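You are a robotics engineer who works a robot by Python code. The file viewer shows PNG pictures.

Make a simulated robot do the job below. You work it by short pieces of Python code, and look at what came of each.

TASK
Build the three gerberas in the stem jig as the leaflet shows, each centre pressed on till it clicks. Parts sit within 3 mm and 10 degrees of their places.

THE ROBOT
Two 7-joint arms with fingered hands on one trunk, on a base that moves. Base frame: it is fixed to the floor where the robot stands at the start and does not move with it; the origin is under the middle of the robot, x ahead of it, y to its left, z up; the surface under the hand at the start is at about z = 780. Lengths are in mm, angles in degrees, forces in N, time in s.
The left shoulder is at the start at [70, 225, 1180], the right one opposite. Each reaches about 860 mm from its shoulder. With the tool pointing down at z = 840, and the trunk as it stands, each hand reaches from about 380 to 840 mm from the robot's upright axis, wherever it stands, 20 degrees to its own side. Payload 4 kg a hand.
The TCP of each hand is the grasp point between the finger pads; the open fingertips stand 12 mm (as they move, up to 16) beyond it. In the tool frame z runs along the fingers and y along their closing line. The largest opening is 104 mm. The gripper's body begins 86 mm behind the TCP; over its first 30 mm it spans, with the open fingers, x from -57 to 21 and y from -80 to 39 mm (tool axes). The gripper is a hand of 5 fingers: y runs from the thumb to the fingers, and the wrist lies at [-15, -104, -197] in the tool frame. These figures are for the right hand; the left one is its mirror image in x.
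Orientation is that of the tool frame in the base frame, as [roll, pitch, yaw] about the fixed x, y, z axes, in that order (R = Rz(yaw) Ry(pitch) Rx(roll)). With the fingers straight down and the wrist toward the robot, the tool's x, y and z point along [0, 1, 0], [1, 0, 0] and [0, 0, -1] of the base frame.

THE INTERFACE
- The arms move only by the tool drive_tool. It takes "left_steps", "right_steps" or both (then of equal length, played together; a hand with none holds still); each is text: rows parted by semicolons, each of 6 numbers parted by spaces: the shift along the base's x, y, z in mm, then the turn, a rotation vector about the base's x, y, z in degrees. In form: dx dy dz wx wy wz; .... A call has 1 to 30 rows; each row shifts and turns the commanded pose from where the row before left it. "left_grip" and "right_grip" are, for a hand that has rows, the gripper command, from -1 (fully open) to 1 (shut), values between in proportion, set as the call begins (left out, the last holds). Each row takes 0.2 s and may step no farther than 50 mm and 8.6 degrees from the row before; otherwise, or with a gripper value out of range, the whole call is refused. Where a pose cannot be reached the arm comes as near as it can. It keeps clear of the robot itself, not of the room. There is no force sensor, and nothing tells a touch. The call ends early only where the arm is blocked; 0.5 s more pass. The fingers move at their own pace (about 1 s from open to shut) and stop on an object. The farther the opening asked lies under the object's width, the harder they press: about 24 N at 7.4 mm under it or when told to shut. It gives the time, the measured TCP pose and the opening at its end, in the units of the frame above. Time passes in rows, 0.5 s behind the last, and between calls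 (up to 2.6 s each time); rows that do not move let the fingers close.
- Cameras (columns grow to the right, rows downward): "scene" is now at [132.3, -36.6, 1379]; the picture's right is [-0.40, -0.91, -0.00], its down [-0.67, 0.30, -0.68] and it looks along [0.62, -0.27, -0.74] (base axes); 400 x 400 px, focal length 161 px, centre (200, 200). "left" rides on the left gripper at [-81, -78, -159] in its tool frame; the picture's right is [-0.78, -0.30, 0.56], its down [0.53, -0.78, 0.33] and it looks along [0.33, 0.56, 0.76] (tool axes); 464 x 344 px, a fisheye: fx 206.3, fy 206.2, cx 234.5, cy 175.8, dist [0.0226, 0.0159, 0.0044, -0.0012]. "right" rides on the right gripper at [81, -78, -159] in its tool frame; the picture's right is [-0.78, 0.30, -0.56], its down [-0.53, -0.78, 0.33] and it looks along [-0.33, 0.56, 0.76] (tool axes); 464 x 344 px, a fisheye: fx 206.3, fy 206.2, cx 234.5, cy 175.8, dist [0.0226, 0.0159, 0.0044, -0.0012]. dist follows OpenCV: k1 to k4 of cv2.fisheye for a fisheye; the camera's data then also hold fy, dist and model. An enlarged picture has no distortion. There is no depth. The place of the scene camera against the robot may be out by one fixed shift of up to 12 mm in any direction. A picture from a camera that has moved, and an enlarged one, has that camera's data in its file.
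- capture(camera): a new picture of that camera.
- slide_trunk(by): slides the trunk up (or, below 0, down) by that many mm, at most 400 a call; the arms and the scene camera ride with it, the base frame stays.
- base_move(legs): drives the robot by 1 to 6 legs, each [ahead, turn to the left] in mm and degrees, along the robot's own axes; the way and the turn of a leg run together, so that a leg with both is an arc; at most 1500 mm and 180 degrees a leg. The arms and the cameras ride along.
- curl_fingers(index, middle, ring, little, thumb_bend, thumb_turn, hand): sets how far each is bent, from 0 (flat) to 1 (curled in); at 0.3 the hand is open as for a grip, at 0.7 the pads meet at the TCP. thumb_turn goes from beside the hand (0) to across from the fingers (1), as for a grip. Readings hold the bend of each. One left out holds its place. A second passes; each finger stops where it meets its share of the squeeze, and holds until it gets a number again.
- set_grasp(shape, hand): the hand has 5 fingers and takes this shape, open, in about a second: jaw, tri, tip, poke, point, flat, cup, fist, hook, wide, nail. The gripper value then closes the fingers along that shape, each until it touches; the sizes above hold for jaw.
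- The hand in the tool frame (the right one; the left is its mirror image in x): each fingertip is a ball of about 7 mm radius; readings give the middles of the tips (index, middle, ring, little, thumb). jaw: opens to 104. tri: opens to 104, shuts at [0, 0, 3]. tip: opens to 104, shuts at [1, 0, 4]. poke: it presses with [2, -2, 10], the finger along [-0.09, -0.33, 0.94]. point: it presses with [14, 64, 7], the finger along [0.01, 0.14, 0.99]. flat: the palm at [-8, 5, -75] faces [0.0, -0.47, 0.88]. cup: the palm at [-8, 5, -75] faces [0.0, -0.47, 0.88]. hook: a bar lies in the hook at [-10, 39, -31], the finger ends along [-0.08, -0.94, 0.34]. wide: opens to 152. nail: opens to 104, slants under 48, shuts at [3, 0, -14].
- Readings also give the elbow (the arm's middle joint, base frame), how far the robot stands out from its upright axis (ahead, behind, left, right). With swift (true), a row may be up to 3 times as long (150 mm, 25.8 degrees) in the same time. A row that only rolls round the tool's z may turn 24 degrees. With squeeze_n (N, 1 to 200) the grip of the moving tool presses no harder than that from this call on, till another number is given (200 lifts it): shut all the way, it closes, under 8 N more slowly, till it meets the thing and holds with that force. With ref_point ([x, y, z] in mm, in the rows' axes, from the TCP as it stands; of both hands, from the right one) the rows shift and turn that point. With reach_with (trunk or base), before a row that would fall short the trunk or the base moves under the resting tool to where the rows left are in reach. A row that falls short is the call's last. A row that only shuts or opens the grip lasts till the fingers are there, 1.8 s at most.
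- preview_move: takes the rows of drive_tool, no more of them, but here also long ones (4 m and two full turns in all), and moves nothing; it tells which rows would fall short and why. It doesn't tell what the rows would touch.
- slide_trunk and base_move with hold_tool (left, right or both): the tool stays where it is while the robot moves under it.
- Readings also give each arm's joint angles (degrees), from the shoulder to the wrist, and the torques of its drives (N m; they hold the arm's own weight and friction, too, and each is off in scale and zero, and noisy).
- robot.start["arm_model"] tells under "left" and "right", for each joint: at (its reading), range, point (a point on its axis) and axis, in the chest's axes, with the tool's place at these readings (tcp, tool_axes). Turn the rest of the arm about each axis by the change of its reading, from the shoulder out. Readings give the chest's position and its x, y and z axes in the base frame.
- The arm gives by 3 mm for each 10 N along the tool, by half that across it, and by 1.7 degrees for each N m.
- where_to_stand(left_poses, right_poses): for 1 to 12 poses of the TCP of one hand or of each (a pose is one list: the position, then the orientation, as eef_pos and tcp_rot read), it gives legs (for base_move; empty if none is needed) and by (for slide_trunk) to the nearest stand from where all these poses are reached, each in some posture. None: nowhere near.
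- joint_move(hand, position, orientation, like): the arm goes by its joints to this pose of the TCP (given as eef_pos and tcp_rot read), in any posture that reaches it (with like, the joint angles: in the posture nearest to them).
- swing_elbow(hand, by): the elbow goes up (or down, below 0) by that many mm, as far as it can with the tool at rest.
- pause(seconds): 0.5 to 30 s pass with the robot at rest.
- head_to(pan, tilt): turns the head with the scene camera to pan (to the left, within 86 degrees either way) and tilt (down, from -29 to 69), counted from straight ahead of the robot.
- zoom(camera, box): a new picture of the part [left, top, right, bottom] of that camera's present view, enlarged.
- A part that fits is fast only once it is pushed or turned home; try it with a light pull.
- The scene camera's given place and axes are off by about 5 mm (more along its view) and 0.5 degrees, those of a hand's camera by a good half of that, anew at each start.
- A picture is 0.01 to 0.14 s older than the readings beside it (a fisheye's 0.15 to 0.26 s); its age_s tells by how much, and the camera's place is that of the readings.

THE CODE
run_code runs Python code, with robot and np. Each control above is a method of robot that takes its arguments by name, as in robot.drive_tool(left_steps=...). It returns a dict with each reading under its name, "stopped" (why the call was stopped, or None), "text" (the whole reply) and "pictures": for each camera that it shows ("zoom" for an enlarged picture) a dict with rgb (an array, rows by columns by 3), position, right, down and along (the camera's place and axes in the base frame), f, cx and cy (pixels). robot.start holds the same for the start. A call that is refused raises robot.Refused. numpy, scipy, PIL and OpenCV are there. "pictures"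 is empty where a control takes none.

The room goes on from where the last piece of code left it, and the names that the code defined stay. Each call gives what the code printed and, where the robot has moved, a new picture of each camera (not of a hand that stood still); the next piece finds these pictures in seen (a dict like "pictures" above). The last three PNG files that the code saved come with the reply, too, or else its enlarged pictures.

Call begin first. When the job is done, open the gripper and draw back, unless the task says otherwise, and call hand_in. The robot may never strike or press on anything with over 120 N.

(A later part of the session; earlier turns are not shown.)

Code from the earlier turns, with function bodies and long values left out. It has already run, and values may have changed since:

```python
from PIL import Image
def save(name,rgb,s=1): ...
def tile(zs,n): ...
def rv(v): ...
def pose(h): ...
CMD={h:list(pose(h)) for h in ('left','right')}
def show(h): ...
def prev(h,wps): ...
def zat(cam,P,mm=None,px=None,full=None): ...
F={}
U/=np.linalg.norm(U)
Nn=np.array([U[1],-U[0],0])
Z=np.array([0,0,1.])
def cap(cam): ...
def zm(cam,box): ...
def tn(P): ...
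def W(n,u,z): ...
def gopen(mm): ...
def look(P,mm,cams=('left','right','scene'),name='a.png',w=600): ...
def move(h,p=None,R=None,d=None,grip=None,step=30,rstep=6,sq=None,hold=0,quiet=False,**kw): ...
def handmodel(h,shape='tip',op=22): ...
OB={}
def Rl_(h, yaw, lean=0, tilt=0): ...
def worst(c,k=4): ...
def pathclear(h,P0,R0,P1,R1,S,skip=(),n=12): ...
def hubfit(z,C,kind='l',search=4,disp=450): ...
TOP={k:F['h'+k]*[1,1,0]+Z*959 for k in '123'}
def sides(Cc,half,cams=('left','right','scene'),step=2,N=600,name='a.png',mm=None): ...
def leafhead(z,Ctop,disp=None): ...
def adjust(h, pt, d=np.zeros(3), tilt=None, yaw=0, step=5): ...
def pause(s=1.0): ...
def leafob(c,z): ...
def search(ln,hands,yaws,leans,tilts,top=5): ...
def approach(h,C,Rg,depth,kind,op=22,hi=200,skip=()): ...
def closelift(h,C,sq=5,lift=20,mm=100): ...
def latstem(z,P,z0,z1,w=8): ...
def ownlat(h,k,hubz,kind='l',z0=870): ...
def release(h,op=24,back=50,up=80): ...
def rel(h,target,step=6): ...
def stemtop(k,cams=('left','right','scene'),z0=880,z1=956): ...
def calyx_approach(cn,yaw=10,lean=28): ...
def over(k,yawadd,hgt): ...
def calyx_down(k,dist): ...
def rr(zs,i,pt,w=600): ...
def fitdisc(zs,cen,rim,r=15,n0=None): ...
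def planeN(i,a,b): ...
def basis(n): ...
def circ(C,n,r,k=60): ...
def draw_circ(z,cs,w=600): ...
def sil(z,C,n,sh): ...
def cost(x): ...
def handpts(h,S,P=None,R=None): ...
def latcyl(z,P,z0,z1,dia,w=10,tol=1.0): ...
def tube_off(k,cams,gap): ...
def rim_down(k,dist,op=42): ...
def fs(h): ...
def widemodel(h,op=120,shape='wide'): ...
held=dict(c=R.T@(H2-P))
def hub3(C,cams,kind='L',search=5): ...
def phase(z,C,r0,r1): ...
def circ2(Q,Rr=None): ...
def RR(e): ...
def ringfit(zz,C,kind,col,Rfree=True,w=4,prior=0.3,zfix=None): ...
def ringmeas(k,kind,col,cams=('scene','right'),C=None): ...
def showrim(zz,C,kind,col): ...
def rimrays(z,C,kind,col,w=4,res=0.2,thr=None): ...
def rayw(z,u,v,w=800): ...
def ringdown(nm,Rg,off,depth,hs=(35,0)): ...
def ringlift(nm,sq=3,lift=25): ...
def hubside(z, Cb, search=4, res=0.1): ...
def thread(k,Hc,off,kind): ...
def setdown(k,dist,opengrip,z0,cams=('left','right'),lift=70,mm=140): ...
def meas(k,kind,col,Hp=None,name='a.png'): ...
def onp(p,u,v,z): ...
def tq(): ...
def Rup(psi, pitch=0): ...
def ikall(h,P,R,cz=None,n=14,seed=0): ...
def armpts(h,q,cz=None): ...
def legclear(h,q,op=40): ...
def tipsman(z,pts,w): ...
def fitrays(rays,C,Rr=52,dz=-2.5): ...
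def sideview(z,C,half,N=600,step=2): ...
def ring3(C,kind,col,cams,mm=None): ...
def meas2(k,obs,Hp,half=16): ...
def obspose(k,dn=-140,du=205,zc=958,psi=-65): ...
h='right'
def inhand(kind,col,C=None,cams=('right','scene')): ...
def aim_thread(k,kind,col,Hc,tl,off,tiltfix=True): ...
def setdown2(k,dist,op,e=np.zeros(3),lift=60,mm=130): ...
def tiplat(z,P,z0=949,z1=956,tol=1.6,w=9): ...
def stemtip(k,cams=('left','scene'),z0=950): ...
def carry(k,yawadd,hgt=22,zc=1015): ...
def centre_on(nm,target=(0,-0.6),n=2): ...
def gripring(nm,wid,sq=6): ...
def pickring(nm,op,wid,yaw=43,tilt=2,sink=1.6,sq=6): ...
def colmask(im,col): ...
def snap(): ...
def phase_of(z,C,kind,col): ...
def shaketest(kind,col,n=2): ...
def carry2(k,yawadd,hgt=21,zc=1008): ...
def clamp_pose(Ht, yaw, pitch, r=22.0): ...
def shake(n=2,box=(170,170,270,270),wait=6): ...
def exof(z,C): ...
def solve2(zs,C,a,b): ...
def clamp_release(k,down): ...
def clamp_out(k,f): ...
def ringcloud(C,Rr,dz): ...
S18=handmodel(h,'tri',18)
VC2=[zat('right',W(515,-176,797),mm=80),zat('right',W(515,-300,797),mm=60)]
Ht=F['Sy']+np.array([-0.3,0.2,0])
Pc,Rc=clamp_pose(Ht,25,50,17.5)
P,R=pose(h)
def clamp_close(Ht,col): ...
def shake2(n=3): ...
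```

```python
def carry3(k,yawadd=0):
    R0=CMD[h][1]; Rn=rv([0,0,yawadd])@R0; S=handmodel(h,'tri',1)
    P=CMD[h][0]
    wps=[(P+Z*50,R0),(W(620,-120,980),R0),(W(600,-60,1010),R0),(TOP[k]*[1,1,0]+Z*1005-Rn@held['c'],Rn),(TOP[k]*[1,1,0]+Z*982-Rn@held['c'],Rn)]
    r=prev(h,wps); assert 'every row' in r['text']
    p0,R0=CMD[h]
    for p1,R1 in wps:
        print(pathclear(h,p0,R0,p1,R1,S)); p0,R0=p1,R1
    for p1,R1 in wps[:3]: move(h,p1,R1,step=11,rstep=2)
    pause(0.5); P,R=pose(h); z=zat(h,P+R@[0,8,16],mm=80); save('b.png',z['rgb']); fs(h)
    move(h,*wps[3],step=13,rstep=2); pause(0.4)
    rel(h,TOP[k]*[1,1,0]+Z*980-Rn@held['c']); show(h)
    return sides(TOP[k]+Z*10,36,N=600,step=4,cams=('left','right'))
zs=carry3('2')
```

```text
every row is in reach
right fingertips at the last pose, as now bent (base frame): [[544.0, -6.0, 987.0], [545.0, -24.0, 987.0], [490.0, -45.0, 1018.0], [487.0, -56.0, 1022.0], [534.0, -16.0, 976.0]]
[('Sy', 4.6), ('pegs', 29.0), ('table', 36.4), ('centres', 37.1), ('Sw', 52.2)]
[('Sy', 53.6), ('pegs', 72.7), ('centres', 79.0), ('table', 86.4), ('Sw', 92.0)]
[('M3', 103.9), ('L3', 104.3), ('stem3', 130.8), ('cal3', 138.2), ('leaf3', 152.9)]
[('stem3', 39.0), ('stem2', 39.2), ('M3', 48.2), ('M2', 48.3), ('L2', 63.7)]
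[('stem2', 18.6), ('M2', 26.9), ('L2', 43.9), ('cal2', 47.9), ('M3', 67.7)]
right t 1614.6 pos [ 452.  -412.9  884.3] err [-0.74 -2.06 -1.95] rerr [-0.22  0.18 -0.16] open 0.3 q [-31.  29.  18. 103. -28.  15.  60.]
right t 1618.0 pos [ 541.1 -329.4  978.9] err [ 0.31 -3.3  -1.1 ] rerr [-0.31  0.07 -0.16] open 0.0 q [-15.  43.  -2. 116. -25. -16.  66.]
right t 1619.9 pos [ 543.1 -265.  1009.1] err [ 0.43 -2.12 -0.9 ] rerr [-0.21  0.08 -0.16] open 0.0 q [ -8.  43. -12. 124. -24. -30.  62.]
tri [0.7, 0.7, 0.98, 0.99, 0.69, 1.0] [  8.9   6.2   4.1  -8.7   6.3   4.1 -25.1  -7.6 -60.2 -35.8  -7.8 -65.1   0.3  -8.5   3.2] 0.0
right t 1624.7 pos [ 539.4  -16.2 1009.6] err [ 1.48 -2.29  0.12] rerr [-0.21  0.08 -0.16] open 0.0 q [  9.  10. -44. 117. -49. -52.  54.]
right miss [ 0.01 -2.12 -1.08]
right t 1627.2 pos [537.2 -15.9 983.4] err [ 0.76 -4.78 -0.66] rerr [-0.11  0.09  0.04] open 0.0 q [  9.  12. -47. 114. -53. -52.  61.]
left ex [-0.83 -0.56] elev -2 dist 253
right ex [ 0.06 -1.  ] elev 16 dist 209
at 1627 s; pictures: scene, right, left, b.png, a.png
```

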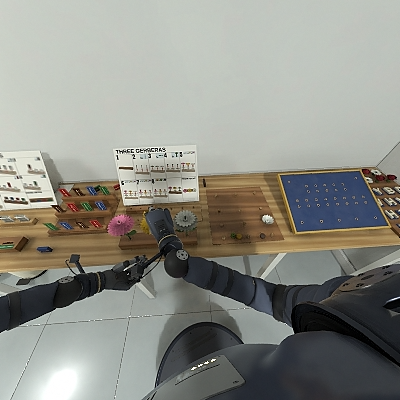

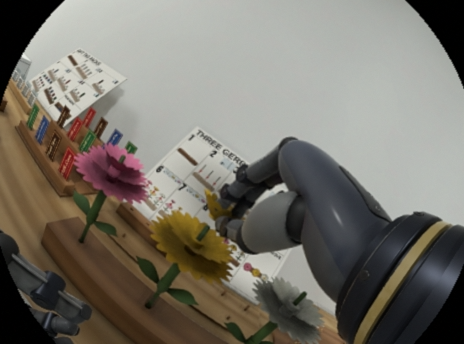

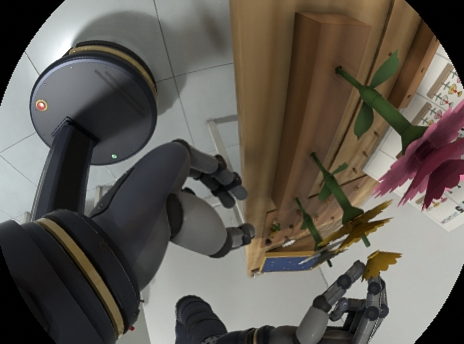

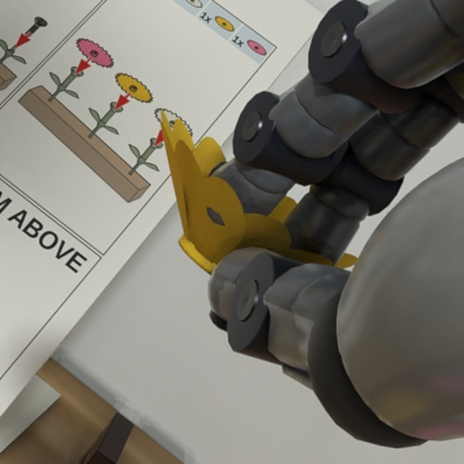

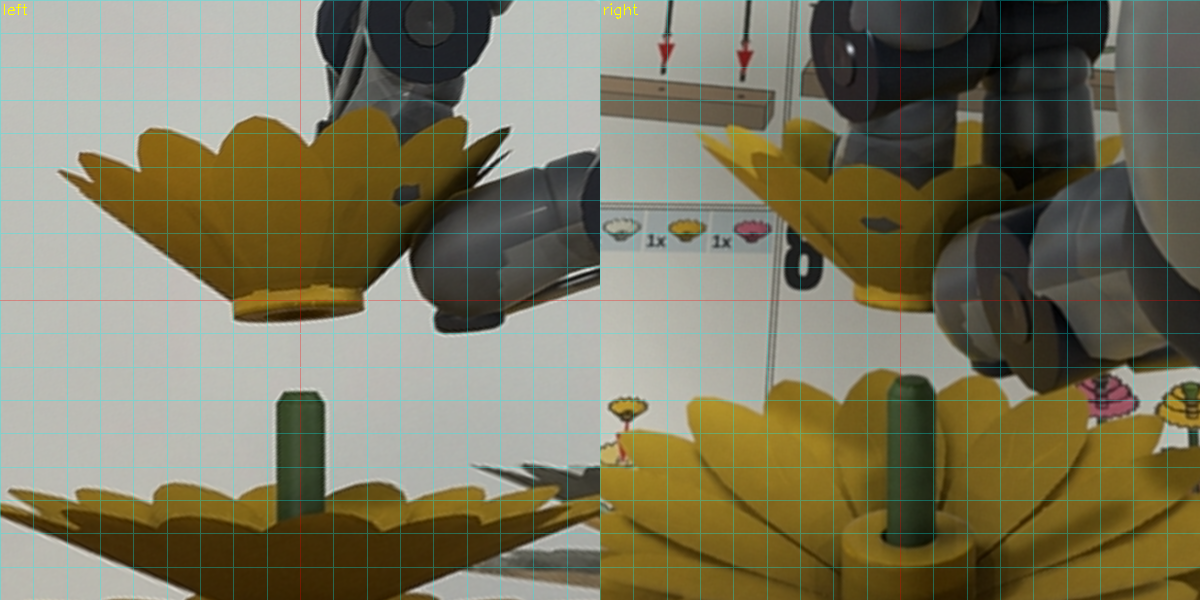

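```python
k='2'
off=solve2(zs,TOP[k],-0.2,1.1); print(tn(off))
Hb=TOP[k]*[1,1,0]+off+Z*967.5
tl=0.095*Nn-0.015*U
adjust(h,Hb,d=-off-Z*4,tilt=tl*0.75,step=2); show(h); fs(h)
zs=sides(TOP[k]+Z*10,36,N=600,step=4,cams=('left','right'))
zs2=sides(TOP[k]+Z*3,15,N=600,step=1,cams=('left','right'),name='b.png')
```

```text
[ 0.95 -1.05  0.  ]
right t 1628.8 pos [534.6 -13.8 979.1] err [-0.34 -4.53  0.16] rerr [ 0.19  0.14 -0.1 ] open 0.0 q [  8.  12. -48. 112. -61. -49.  65.]
tri [0.7, 0.7, 0.98, 0.99, 0.69, 1.0] [  8.9   6.2   4.1  -8.7   6.3   4.1 -25.1  -7.6 -60.2 -35.8  -7.8 -65.1   0.3  -8.5   3.2] 0.0
left ex [-0.83 -0.56] elev -2 dist 253
right ex [ 0.05 -1.  ] elev 11 dist 209
left ex [-0.83 -0.56] elev -1 dist 252
right ex [ 0.05 -1.  ] elev 13 dist 211
at 1629 s; pictures: scene, right, a.png, b.png
```

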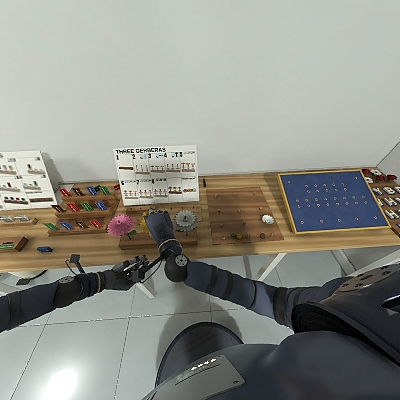

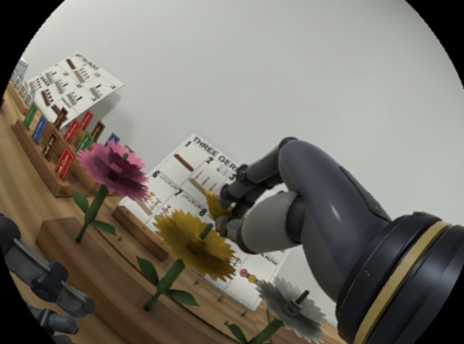

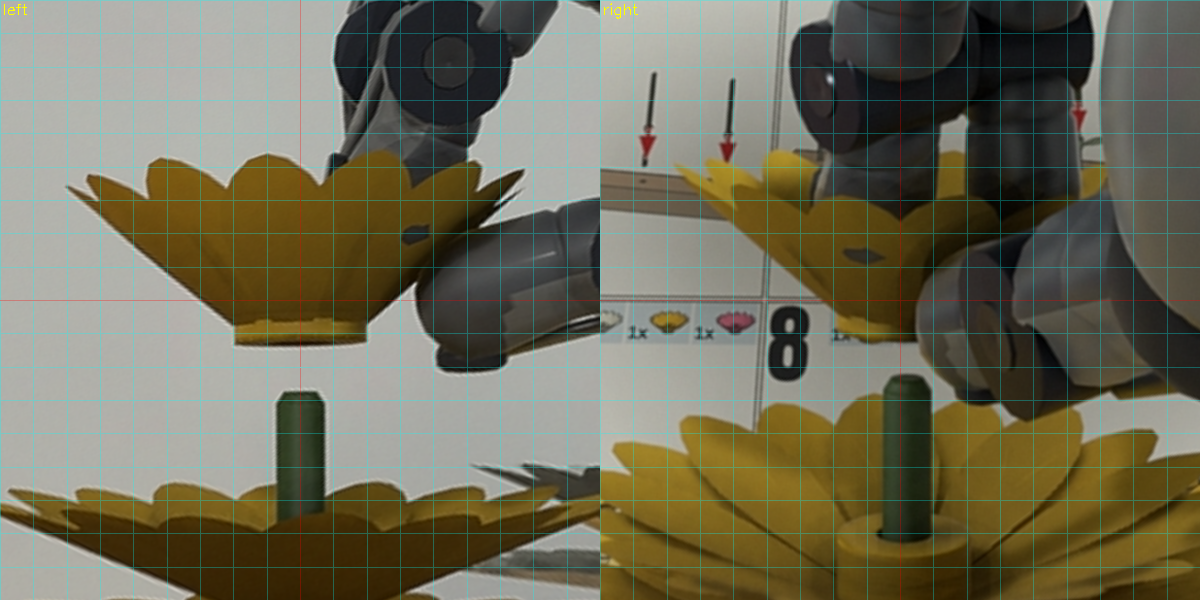

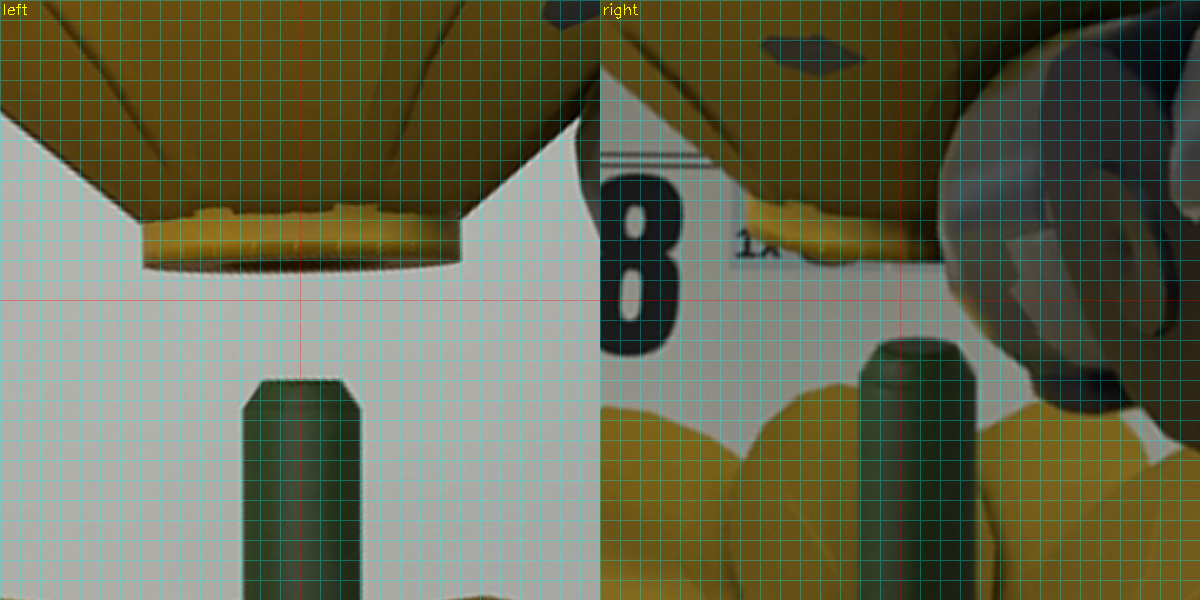

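```python
off=solve2(zs2,TOP[k],0.0,-0.5); tq()
move(h,d=-off-Z*4,step=2,quiet=True); move(h,d=-Z*7,step=1.5,quiet=True); pause(0.6); tq(); fs(h)
zs=sides(TOP[k]+Z*0,36,N=600,step=4,cams=('left','right'))
```

```text
[ 6.43 -1.9   1.17 10.11 -0.55  0.54  0.08] [534.6 -13.8 979.1] [ 8.9  6.2  4.1  0.3 -8.5  3.2]
[ 6.35 -1.61  1.07 10.04 -0.6   0.49  0.08] [535.1 -16.  967.4] [ 8.9  6.2  4.1  0.3 -8.5  3.2]
tri [0.7, 0.7, 0.98, 0.99, 0.69, 1.0] [  8.9   6.2   4.1  -8.7   6.3   4.1 -25.1  -7.6 -60.2 -35.8  -7.8 -65.1   0.3  -8.5   3.2] 0.0
left ex [-0.83 -0.56] elev -0 dist 252
right ex [ 0.05 -1.  ] elev 11 dist 209
at 1632 s; pictures: scene, right, left, a.png
```

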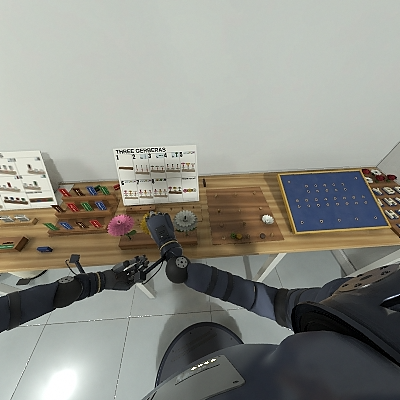

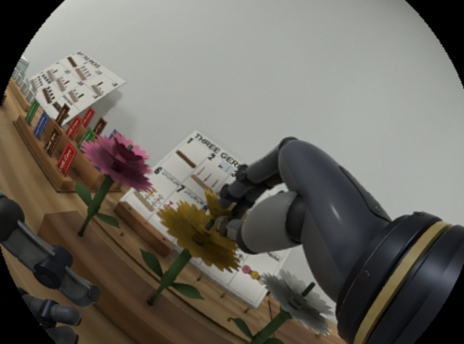

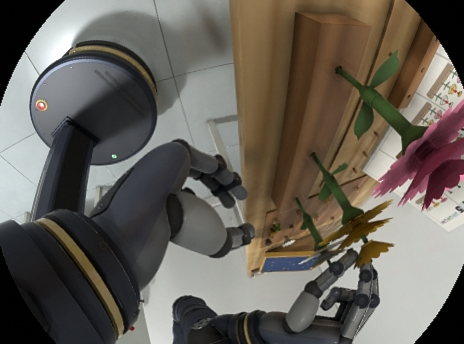

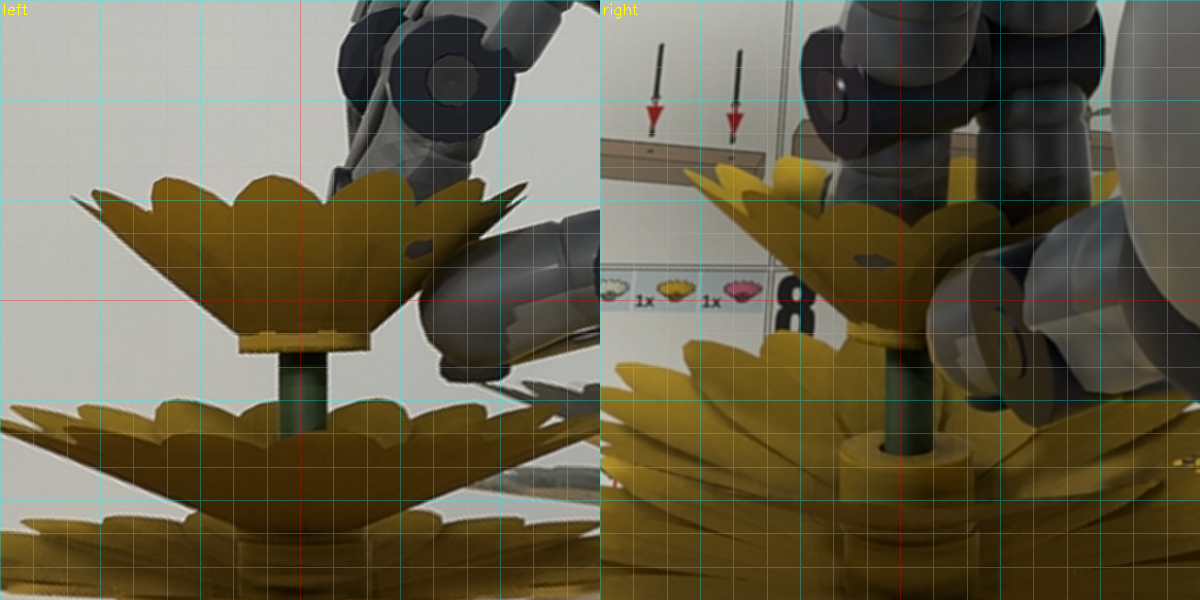

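```python
def clamp_release(k,down):
    move(h,d=-Z*down,step=1.5,quiet=True); pause(0.6); tq()
    P,R=pose(h); f=R[:,2]*[1,1,0]; f/=np.linalg.norm(f)
    move(h,d=R[:,1]*3.5-f*1.5,grip=gopen(16),step=1.5,hold=3,quiet=True); pause(0.6); fs(h); tq()
    z1=sides(TOP[k]-Z*4,36,N=600,step=4,cams=('left','right'),name='c.png')
    return f
f=clamp_release(k,6)
clamp_out(k,f)
```

```text
[ 6.57 -1.93  1.19  9.88 -0.56  0.44  0.05] [535.6 -12.9 962.1] [ 8.9  6.2  4.1  0.3 -8.5  3.2]
tri [0.64, 0.64, 0.95, 0.96, 0.64, 1.0] [  8.7  15.1   3.9  -8.8  14.8   3.4 -25.   -6.3 -55.3 -35.   -8.1 -61.8  -0.3 -15.7   2.8] 15.7
[ 6.07 -1.75  1.26  9.99 -0.58  0.45  0.08] [536.8 -14.1 965.3] [  8.7  15.1   3.9  -0.3 -15.7   2.8]
left ex [-0.83 -0.56] elev 1 dist 252
right ex [ 0.05 -1.  ] elev 11 dist 209
right t 1640.8 pos [ 491.7  -16.2 1022.6] err [ 0.97 -4.09 -0.14] rerr [ 0.19  0.14 -0.1 ] open 15.7 q [  5.  13. -50. 124. -58. -56.  56.]
left ex [-0.83 -0.56] elev 2 dist 252
right ex [ 0.11 -0.99] elev 23 dist 271
scene ex [ 0.41 -0.91] elev 51 dist 656
at 1641 s; pictures: scene, right, left, c.png, a.png, b.png
```

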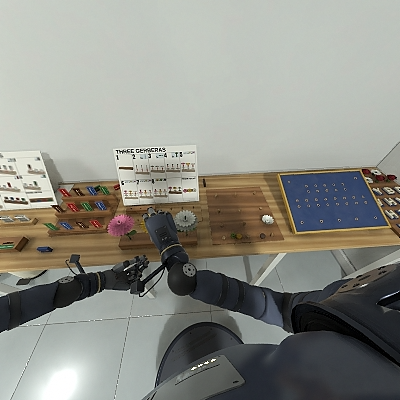

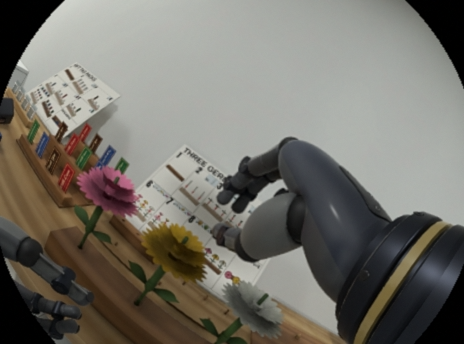

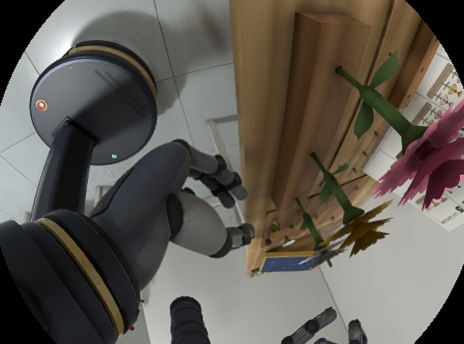

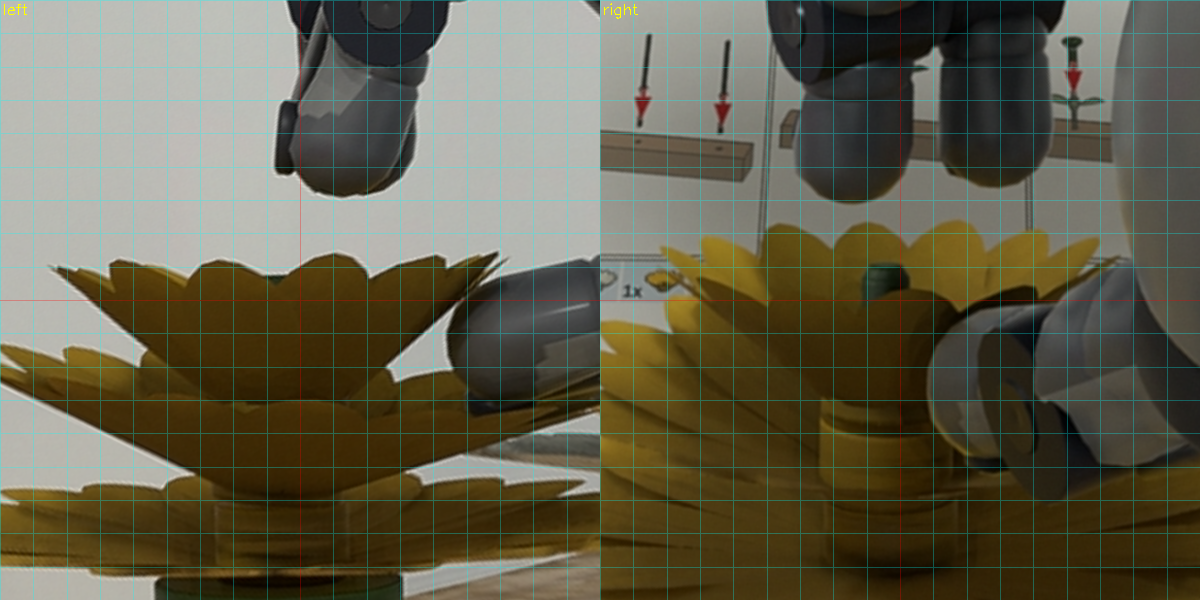

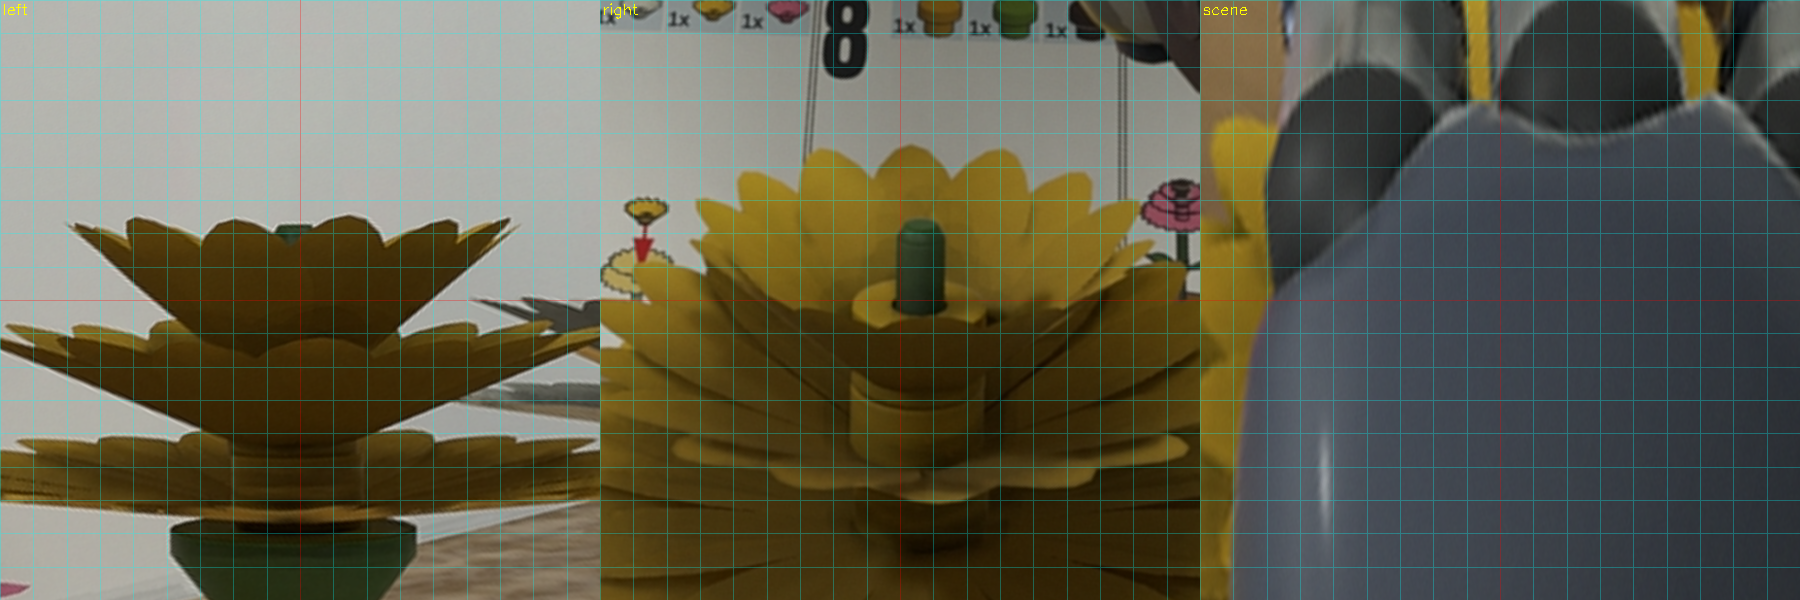

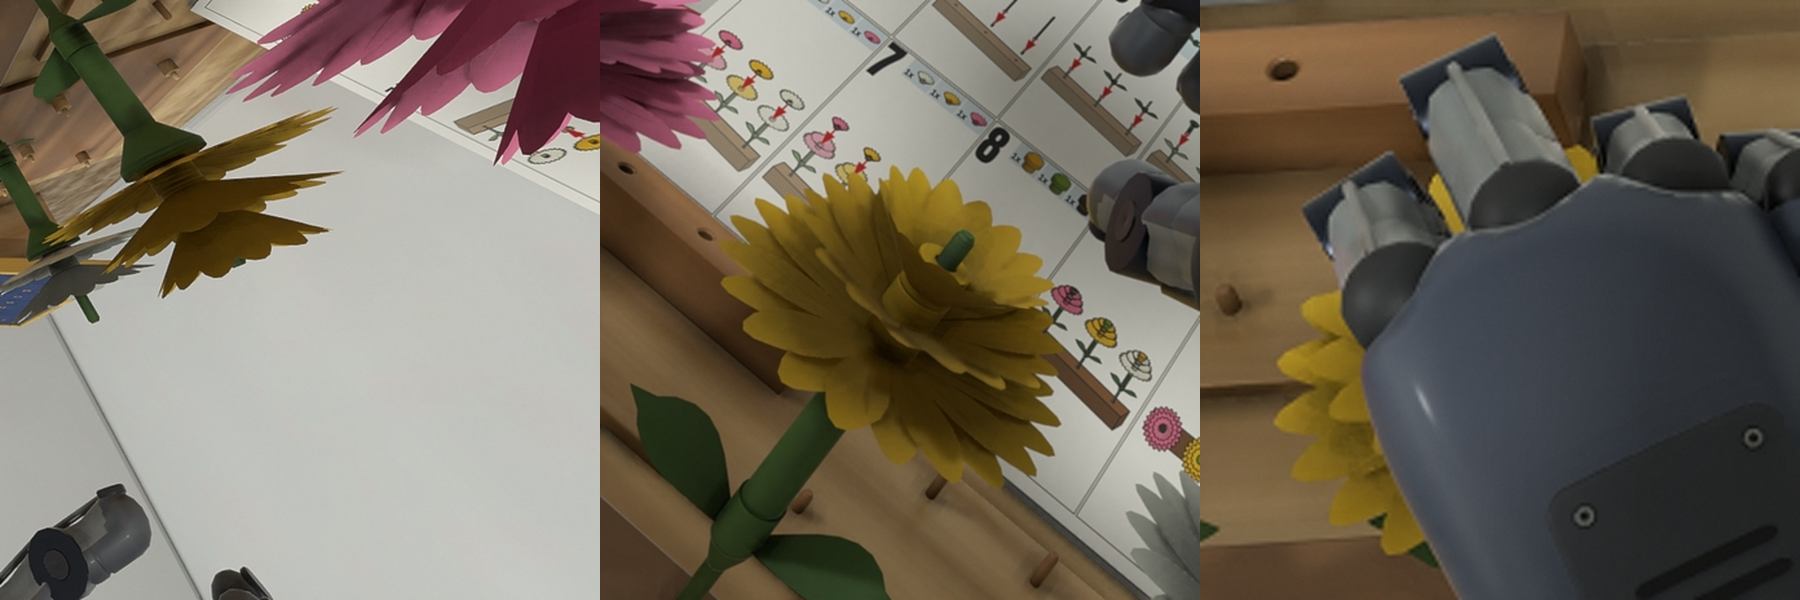

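```python
OB['S2']=ringcloud(TOP['2']-Z*9,28,9.9); OB.pop('Sy',None)
Pc,Rc=clamp_pose(F['Sw'],24,50,17.5)
Ph=Pc-Rc@[0,0,25]+Z*35
wps=[(W(560,-100,1020),Rc),(W(575,-280,950),Rc),(Ph,Rc)]
prev(h,wps)
p0,R0=CMD[h]
for p1,R1 in wps:
    print(pathclear(h,p0,R0,p1,R1,S18)); p0,R0=p1,R1
for p1,R1 in wps: move(h,p1,R1,step=25,rstep=3)
pause(0.5)
P,R=obspose('3',dn=-150,psi=-58); move('left',P,R,step=20); pause(0.6)
stemtip('3',z0=951)
zs=look(F['Sw'],90,cams=('right','scene'))
print(hub3(F['Sw'],('right','scene'))[0]-F['Sw'])
```

```text
every row is in reach
right fingertips at the last pose, as now bent (base frame): [[407.0, -514.0, 872.0], [408.0, -532.0, 872.0], [350.0, -551.0, 893.0], [344.0, -563.0, 897.0], [387.0, -524.0, 849.0]]
[('stem3', 48.1), ('M3', 52.8), ('S2', 58.2), ('M2', 61.2), ('L3', 69.0)]
[('Sw', 114.1), ('L3', 125.6), ('centres', 126.4), ('M3', 127.0), ('table', 127.0)]
[('Sw', 29.9), ('pegs', 43.7), ('board', 51.0), ('table', 56.7), ('centres', 56.9)]
right t 1643.4 pos [ 491.8 -291.3 1021.1] err [ 0.45 -4.63  1.1 ] rerr [-0.09 -0.21  0.24] open 15.7 q [-21.  57.  -8. 132. -40. -34.  87.]
right t 1645.5 pos [ 445.3 -465.6  950.9] err [ 1.84 -4.77  0.9 ] rerr [-0.09 -0.21  0.24] open 15.7 q [-33.  30.  31. 108. -55.  20.  94.]
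right t 1647.0 pos [ 394.7 -523.7  864.4] err [ 0.87 -4.02  1.3 ] rerr [-0.08 -0.31  0.14] open 15.7 q [-27.  22.  39.  86. -49.  43.  77.]
left t 1649.2 pos [394.  -55.2 878.4] err [-1.04  0.95 -1.6 ] rerr [0.1  0.02 0.04] open 21.4 q [  68.   34. -120.  110.    1.  -13. -120.]
left 0.7125000000001165 10; scene 4.575 10; top-hole [ 2.29 -4.33]
right [-2.5  -0.01  0.  ] 0.21
scene [-0.12 -0.1   0.  ] 0.26
[ 0.08 -0.14 -0.86]
at 1650 s; pictures: scene, right, left, a.png
```

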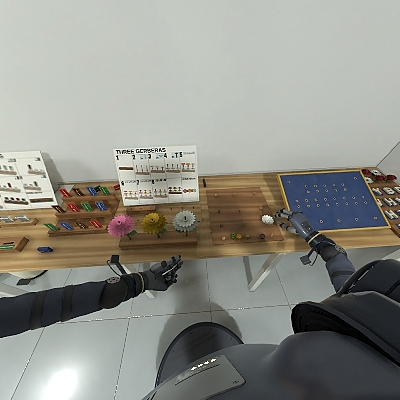

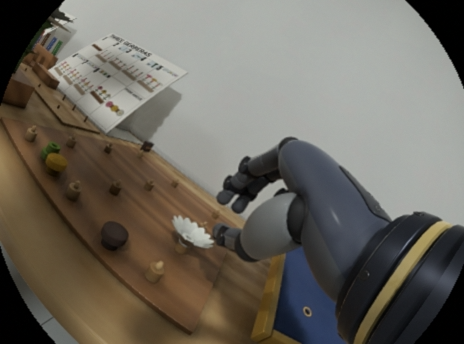

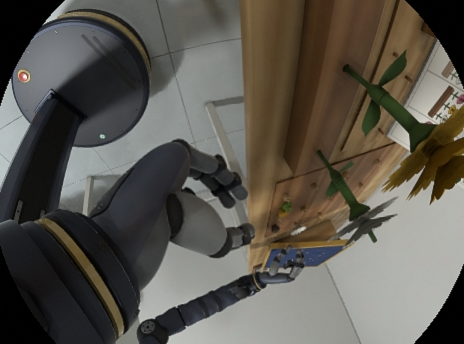

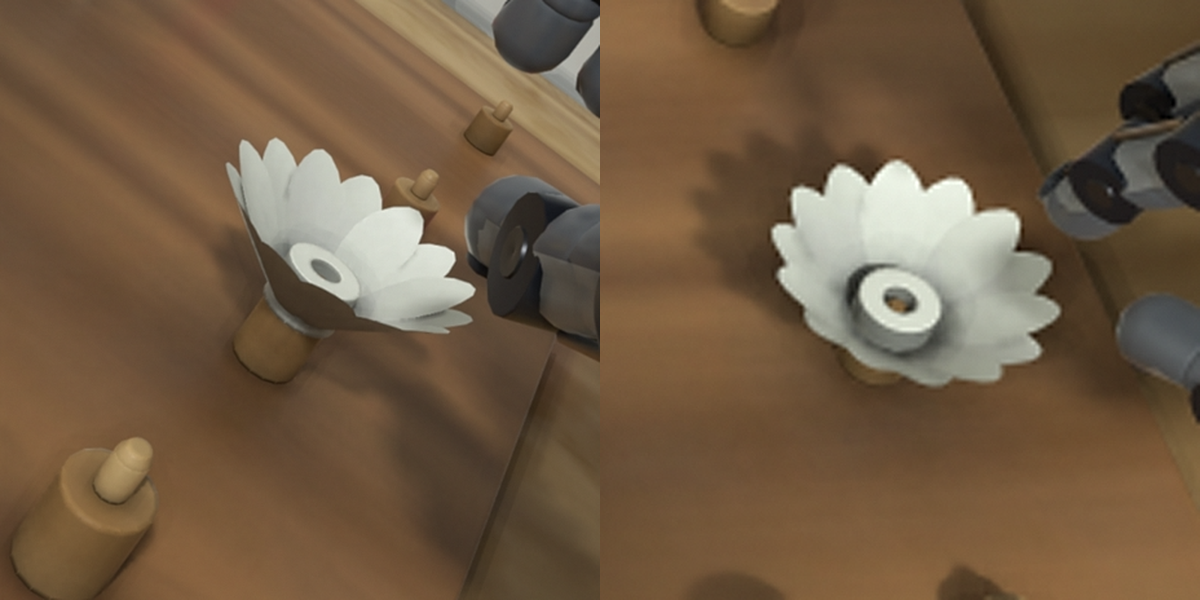

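```python
VC2+=[zat('right',W(515,-300,797),mm=60)]
Ht=F['Sw']+np.array([0,-0.1,-0.2])
Pc,Rc=clamp_pose(Ht,24,50,17.5)
rel(h,Pc-Rc@[0,0,25],step=8); rel(h,Pc-Rc@[0,0,20],step=2)
rel(h,Pc-Rc@[0,0,6],step=3); rel(h,Pc+Rc@[0,0.6,0.3],step=2); fs(h); tq()
P,R=pose(h); print(R.T@(Ht-P))
zs=look(Ht,80,cams=('right','scene'),name='a.png')
```

```text
right miss [ 0.7 -2.  -0.9]
right miss [ 0.33 -0.18 -0.79]
right miss [0.24 0.94 0.71]
right miss [-0.63  0.67 -0.4 ]
tri [0.64, 0.64, 0.95, 0.96, 0.64, 1.0] [  8.7  15.1   3.9  -8.8  14.8   3.4 -25.   -6.3 -55.3 -35.   -8.1 -61.8  -0.3 -15.7   2.8] 15.7
[0.56 6.02 2.48 9.34 0.55 0.49 0.05] [ 413.2 -517.6  811.7] [  8.7  15.1   3.9  -0.3 -15.7   2.8]
[-0.91  9.61 17.53]
at 1657 s; pictures: scene, right, left, a.png
```

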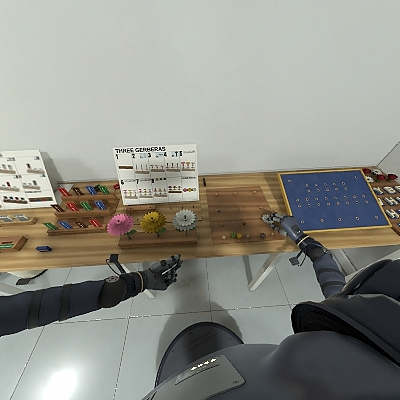

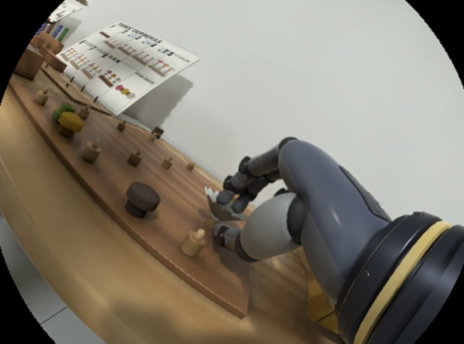

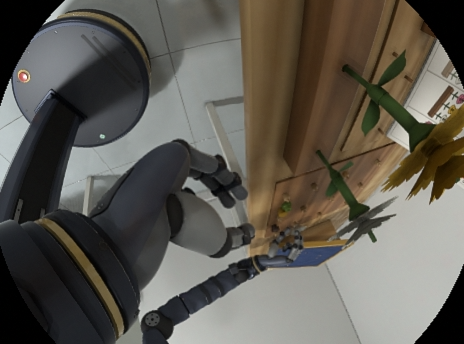

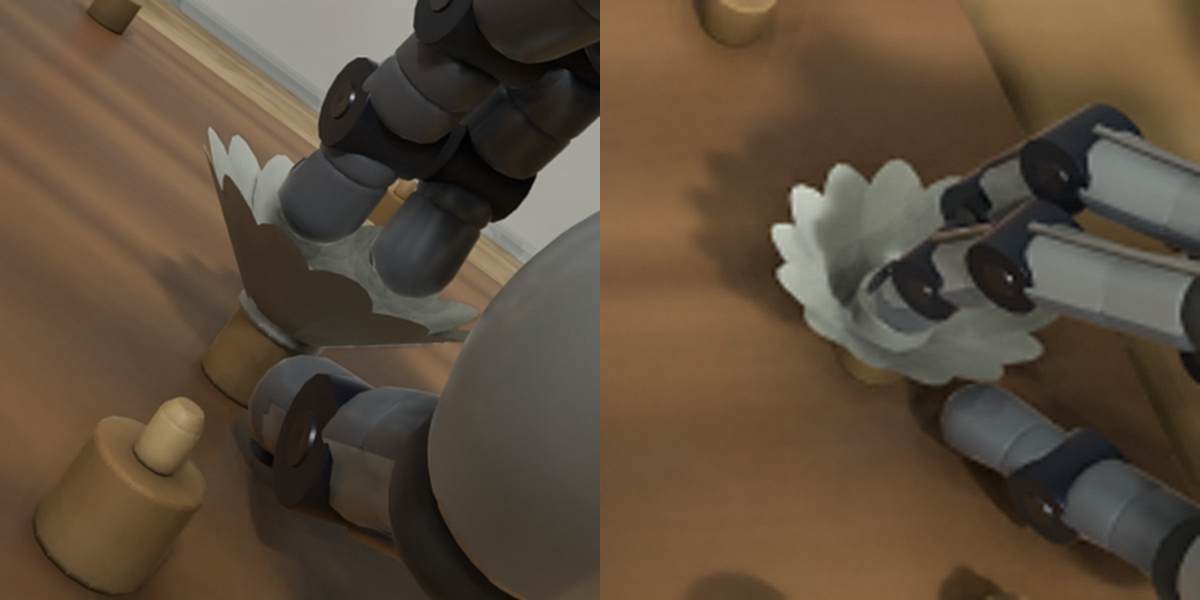

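```python
clamp_close(Ht,'w')
import shutil; shutil.copy('a.png','c.png'); save('c.png',np.array(Image.open('c.png')))
move(h,d=Z*8,step=4,quiet=True)
shake2()
```

```text
in tool [-1.19 10.09 16.71]
tri [0.7, 0.7, 0.98, 0.99, 0.7, 1.0] [  8.6   7.4   4.2  -7.7   6.6   4.4 -25.8  -6.  -60.  -36.1  -7.1 -65.8   0.1  -8.7   3.7] 0.0
[0.61 5.78 2.26 8.44 0.54 0.46 0.12] [ 413.4 -517.3  810.8] [ 8.6  7.4  4.2  0.1 -8.7  3.7]
tri [0.7, 0.7, 0.98, 0.99, 0.7, 1.0] [  8.6   7.4   4.2  -7.7   6.6   4.4 -25.8  -6.  -60.  -36.1  -7.1 -65.8   0.1  -8.7   3.7] 0.0
tri [0.7, 0.7, 0.98, 0.99, 0.7, 1.0] [  8.6   7.4   4.2  -7.7   6.6   4.4 -25.8  -6.  -60.  -36.1  -7.1 -65.8   0.1  -8.7   3.7] 0.0
[1.02 5.65 2.43 8.82 0.6  0.47 0.12] [ 414.  -518.4  825.5] [ 8.6  7.4  4.2  0.1 -8.7  3.7]
tri [0.7, 0.7, 0.98, 0.99, 0.7, 1.0] [  8.6   7.4   4.2  -7.7   6.6   4.4 -25.8  -6.  -60.  -36.1  -7.1 -65.8   0.1  -8.7   3.7] 0.0
tri [0.7, 0.7, 0.98, 0.99, 0.7, 1.0] [  8.6   7.4   4.2  -7.7   6.6   4.4 -25.8  -6.  -60.  -36.1  -7.1 -65.8   0.1  -8.7   3.7] 0.0
tri [0.7, 0.71, 0.98, 0.99, 0.71, 1.0] [  9.    4.2   4.   -8.7   3.9   3.3 -25.8  -6.  -60.  -36.1  -7.1 -65.8   0.   -6.4   1.5] 0.0
tri [0.7, 0.71, 0.98, 0.99, 0.71, 1.0] [  9.    4.2   4.   -8.7   3.9   3.3 -25.8  -6.  -60.  -36.1  -7.1 -65.8   0.   -6.4   1.5] 0.0
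tri [0.7, 0.71, 0.98, 0.99, 0.71, 1.0] [  9.    4.2   4.   -8.7   3.9   3.3 -25.8  -6.  -60.  -36.1  -7.1 -65.8   0.   -6.4   1.5] 0.0
at 1690 s; pictures: scene, right, left, b.png, c.png, a.png
```

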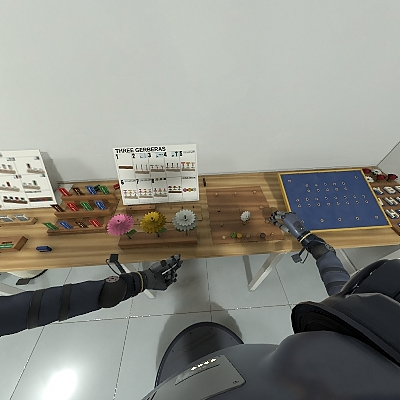

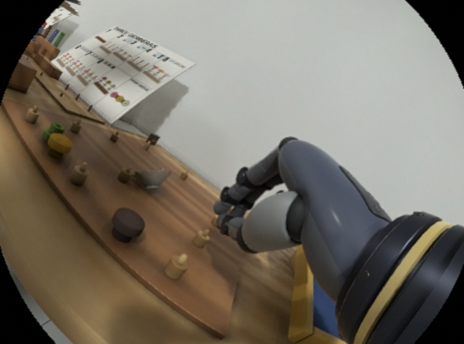

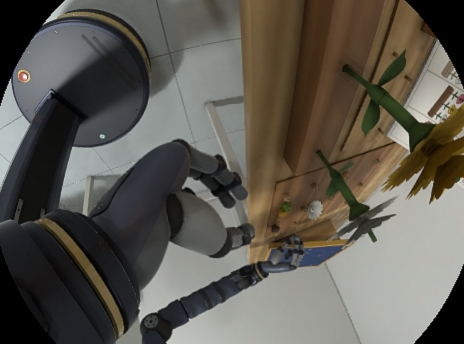

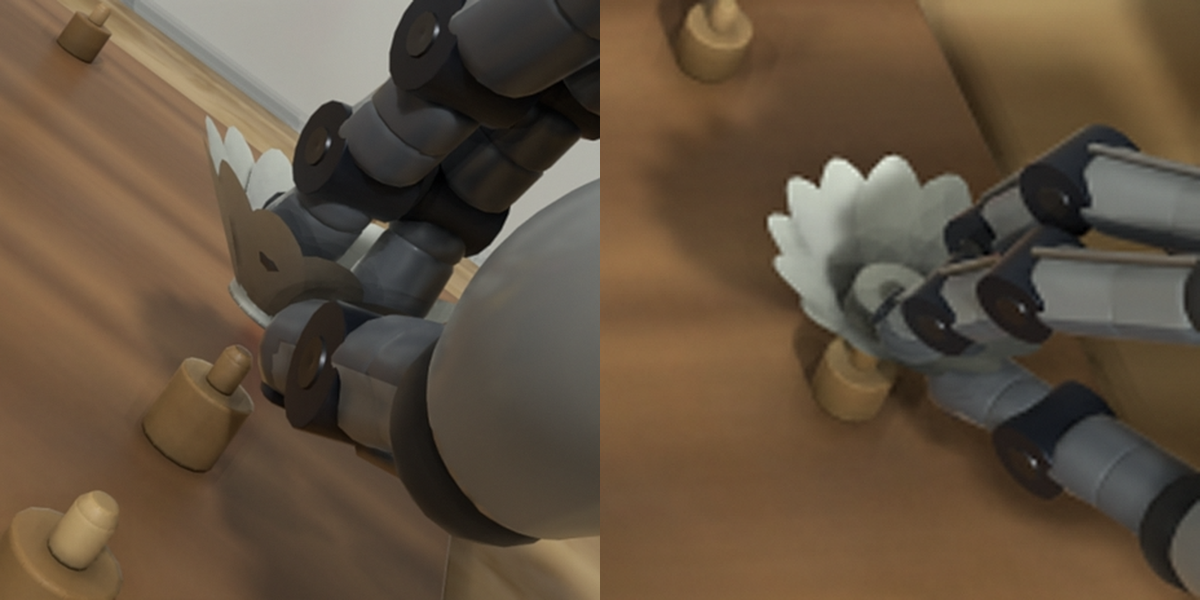

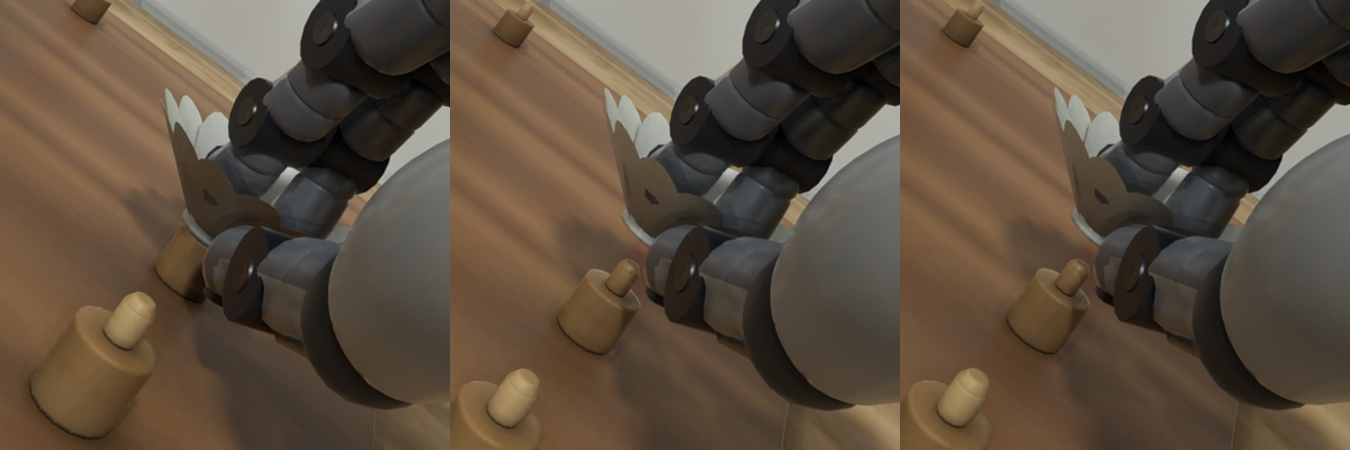

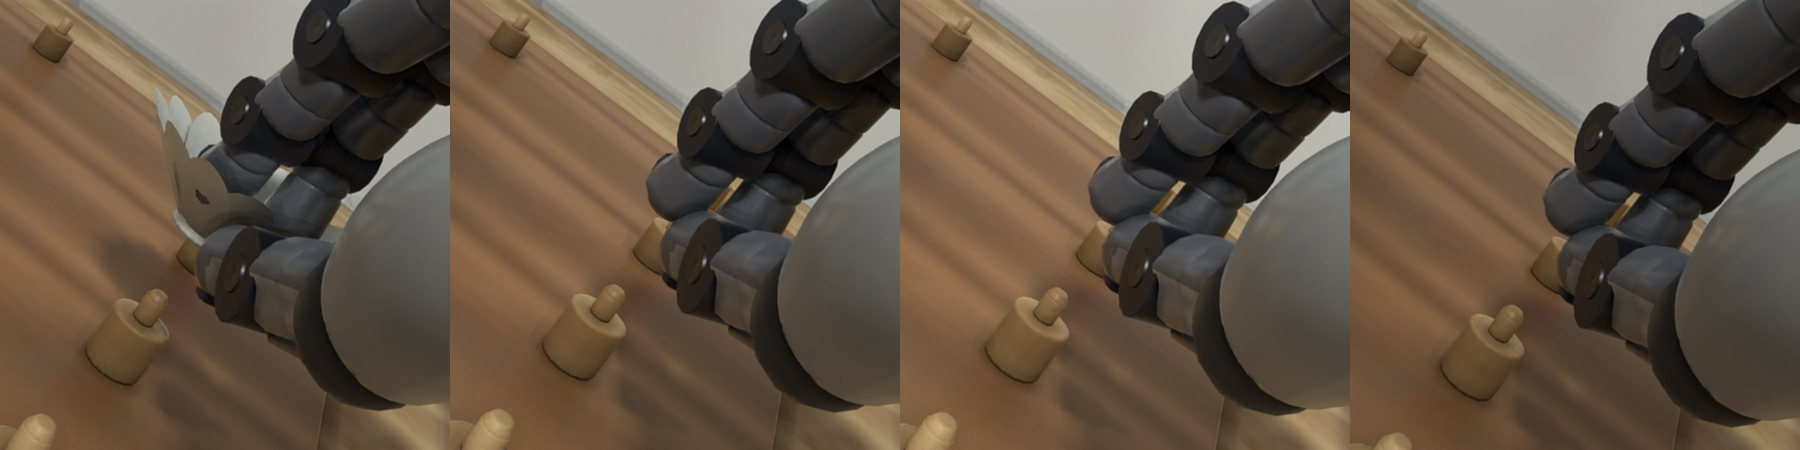

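```python
move(h,d=Z*50,grip=gopen(20),step=12); pause(0.6)
f=cap('scene'); 
z=zm('scene',[232,203,258,229]); 
o,d=rayw(z,z['rgb'].shape[1]/2,z['rgb'].shape[0]/2,z['rgb'].shape[1]); C0=o+d*(800-o[2])/d[2]; print(tn(C0))
zs=look(C0,100,name='a.png')
```

```text
right t 1691.4 pos [ 413.4 -517.8  882. ] err [ 0.84 -3.91 -2.  ] rerr [-0.    0.    0.14] open 20.7 q [-27.  24.  37.  91. -50.  37.  82.]
[ 623.24 -237.24  800.  ]
at 1692 s; pictures: scene, right, left, a.png
```

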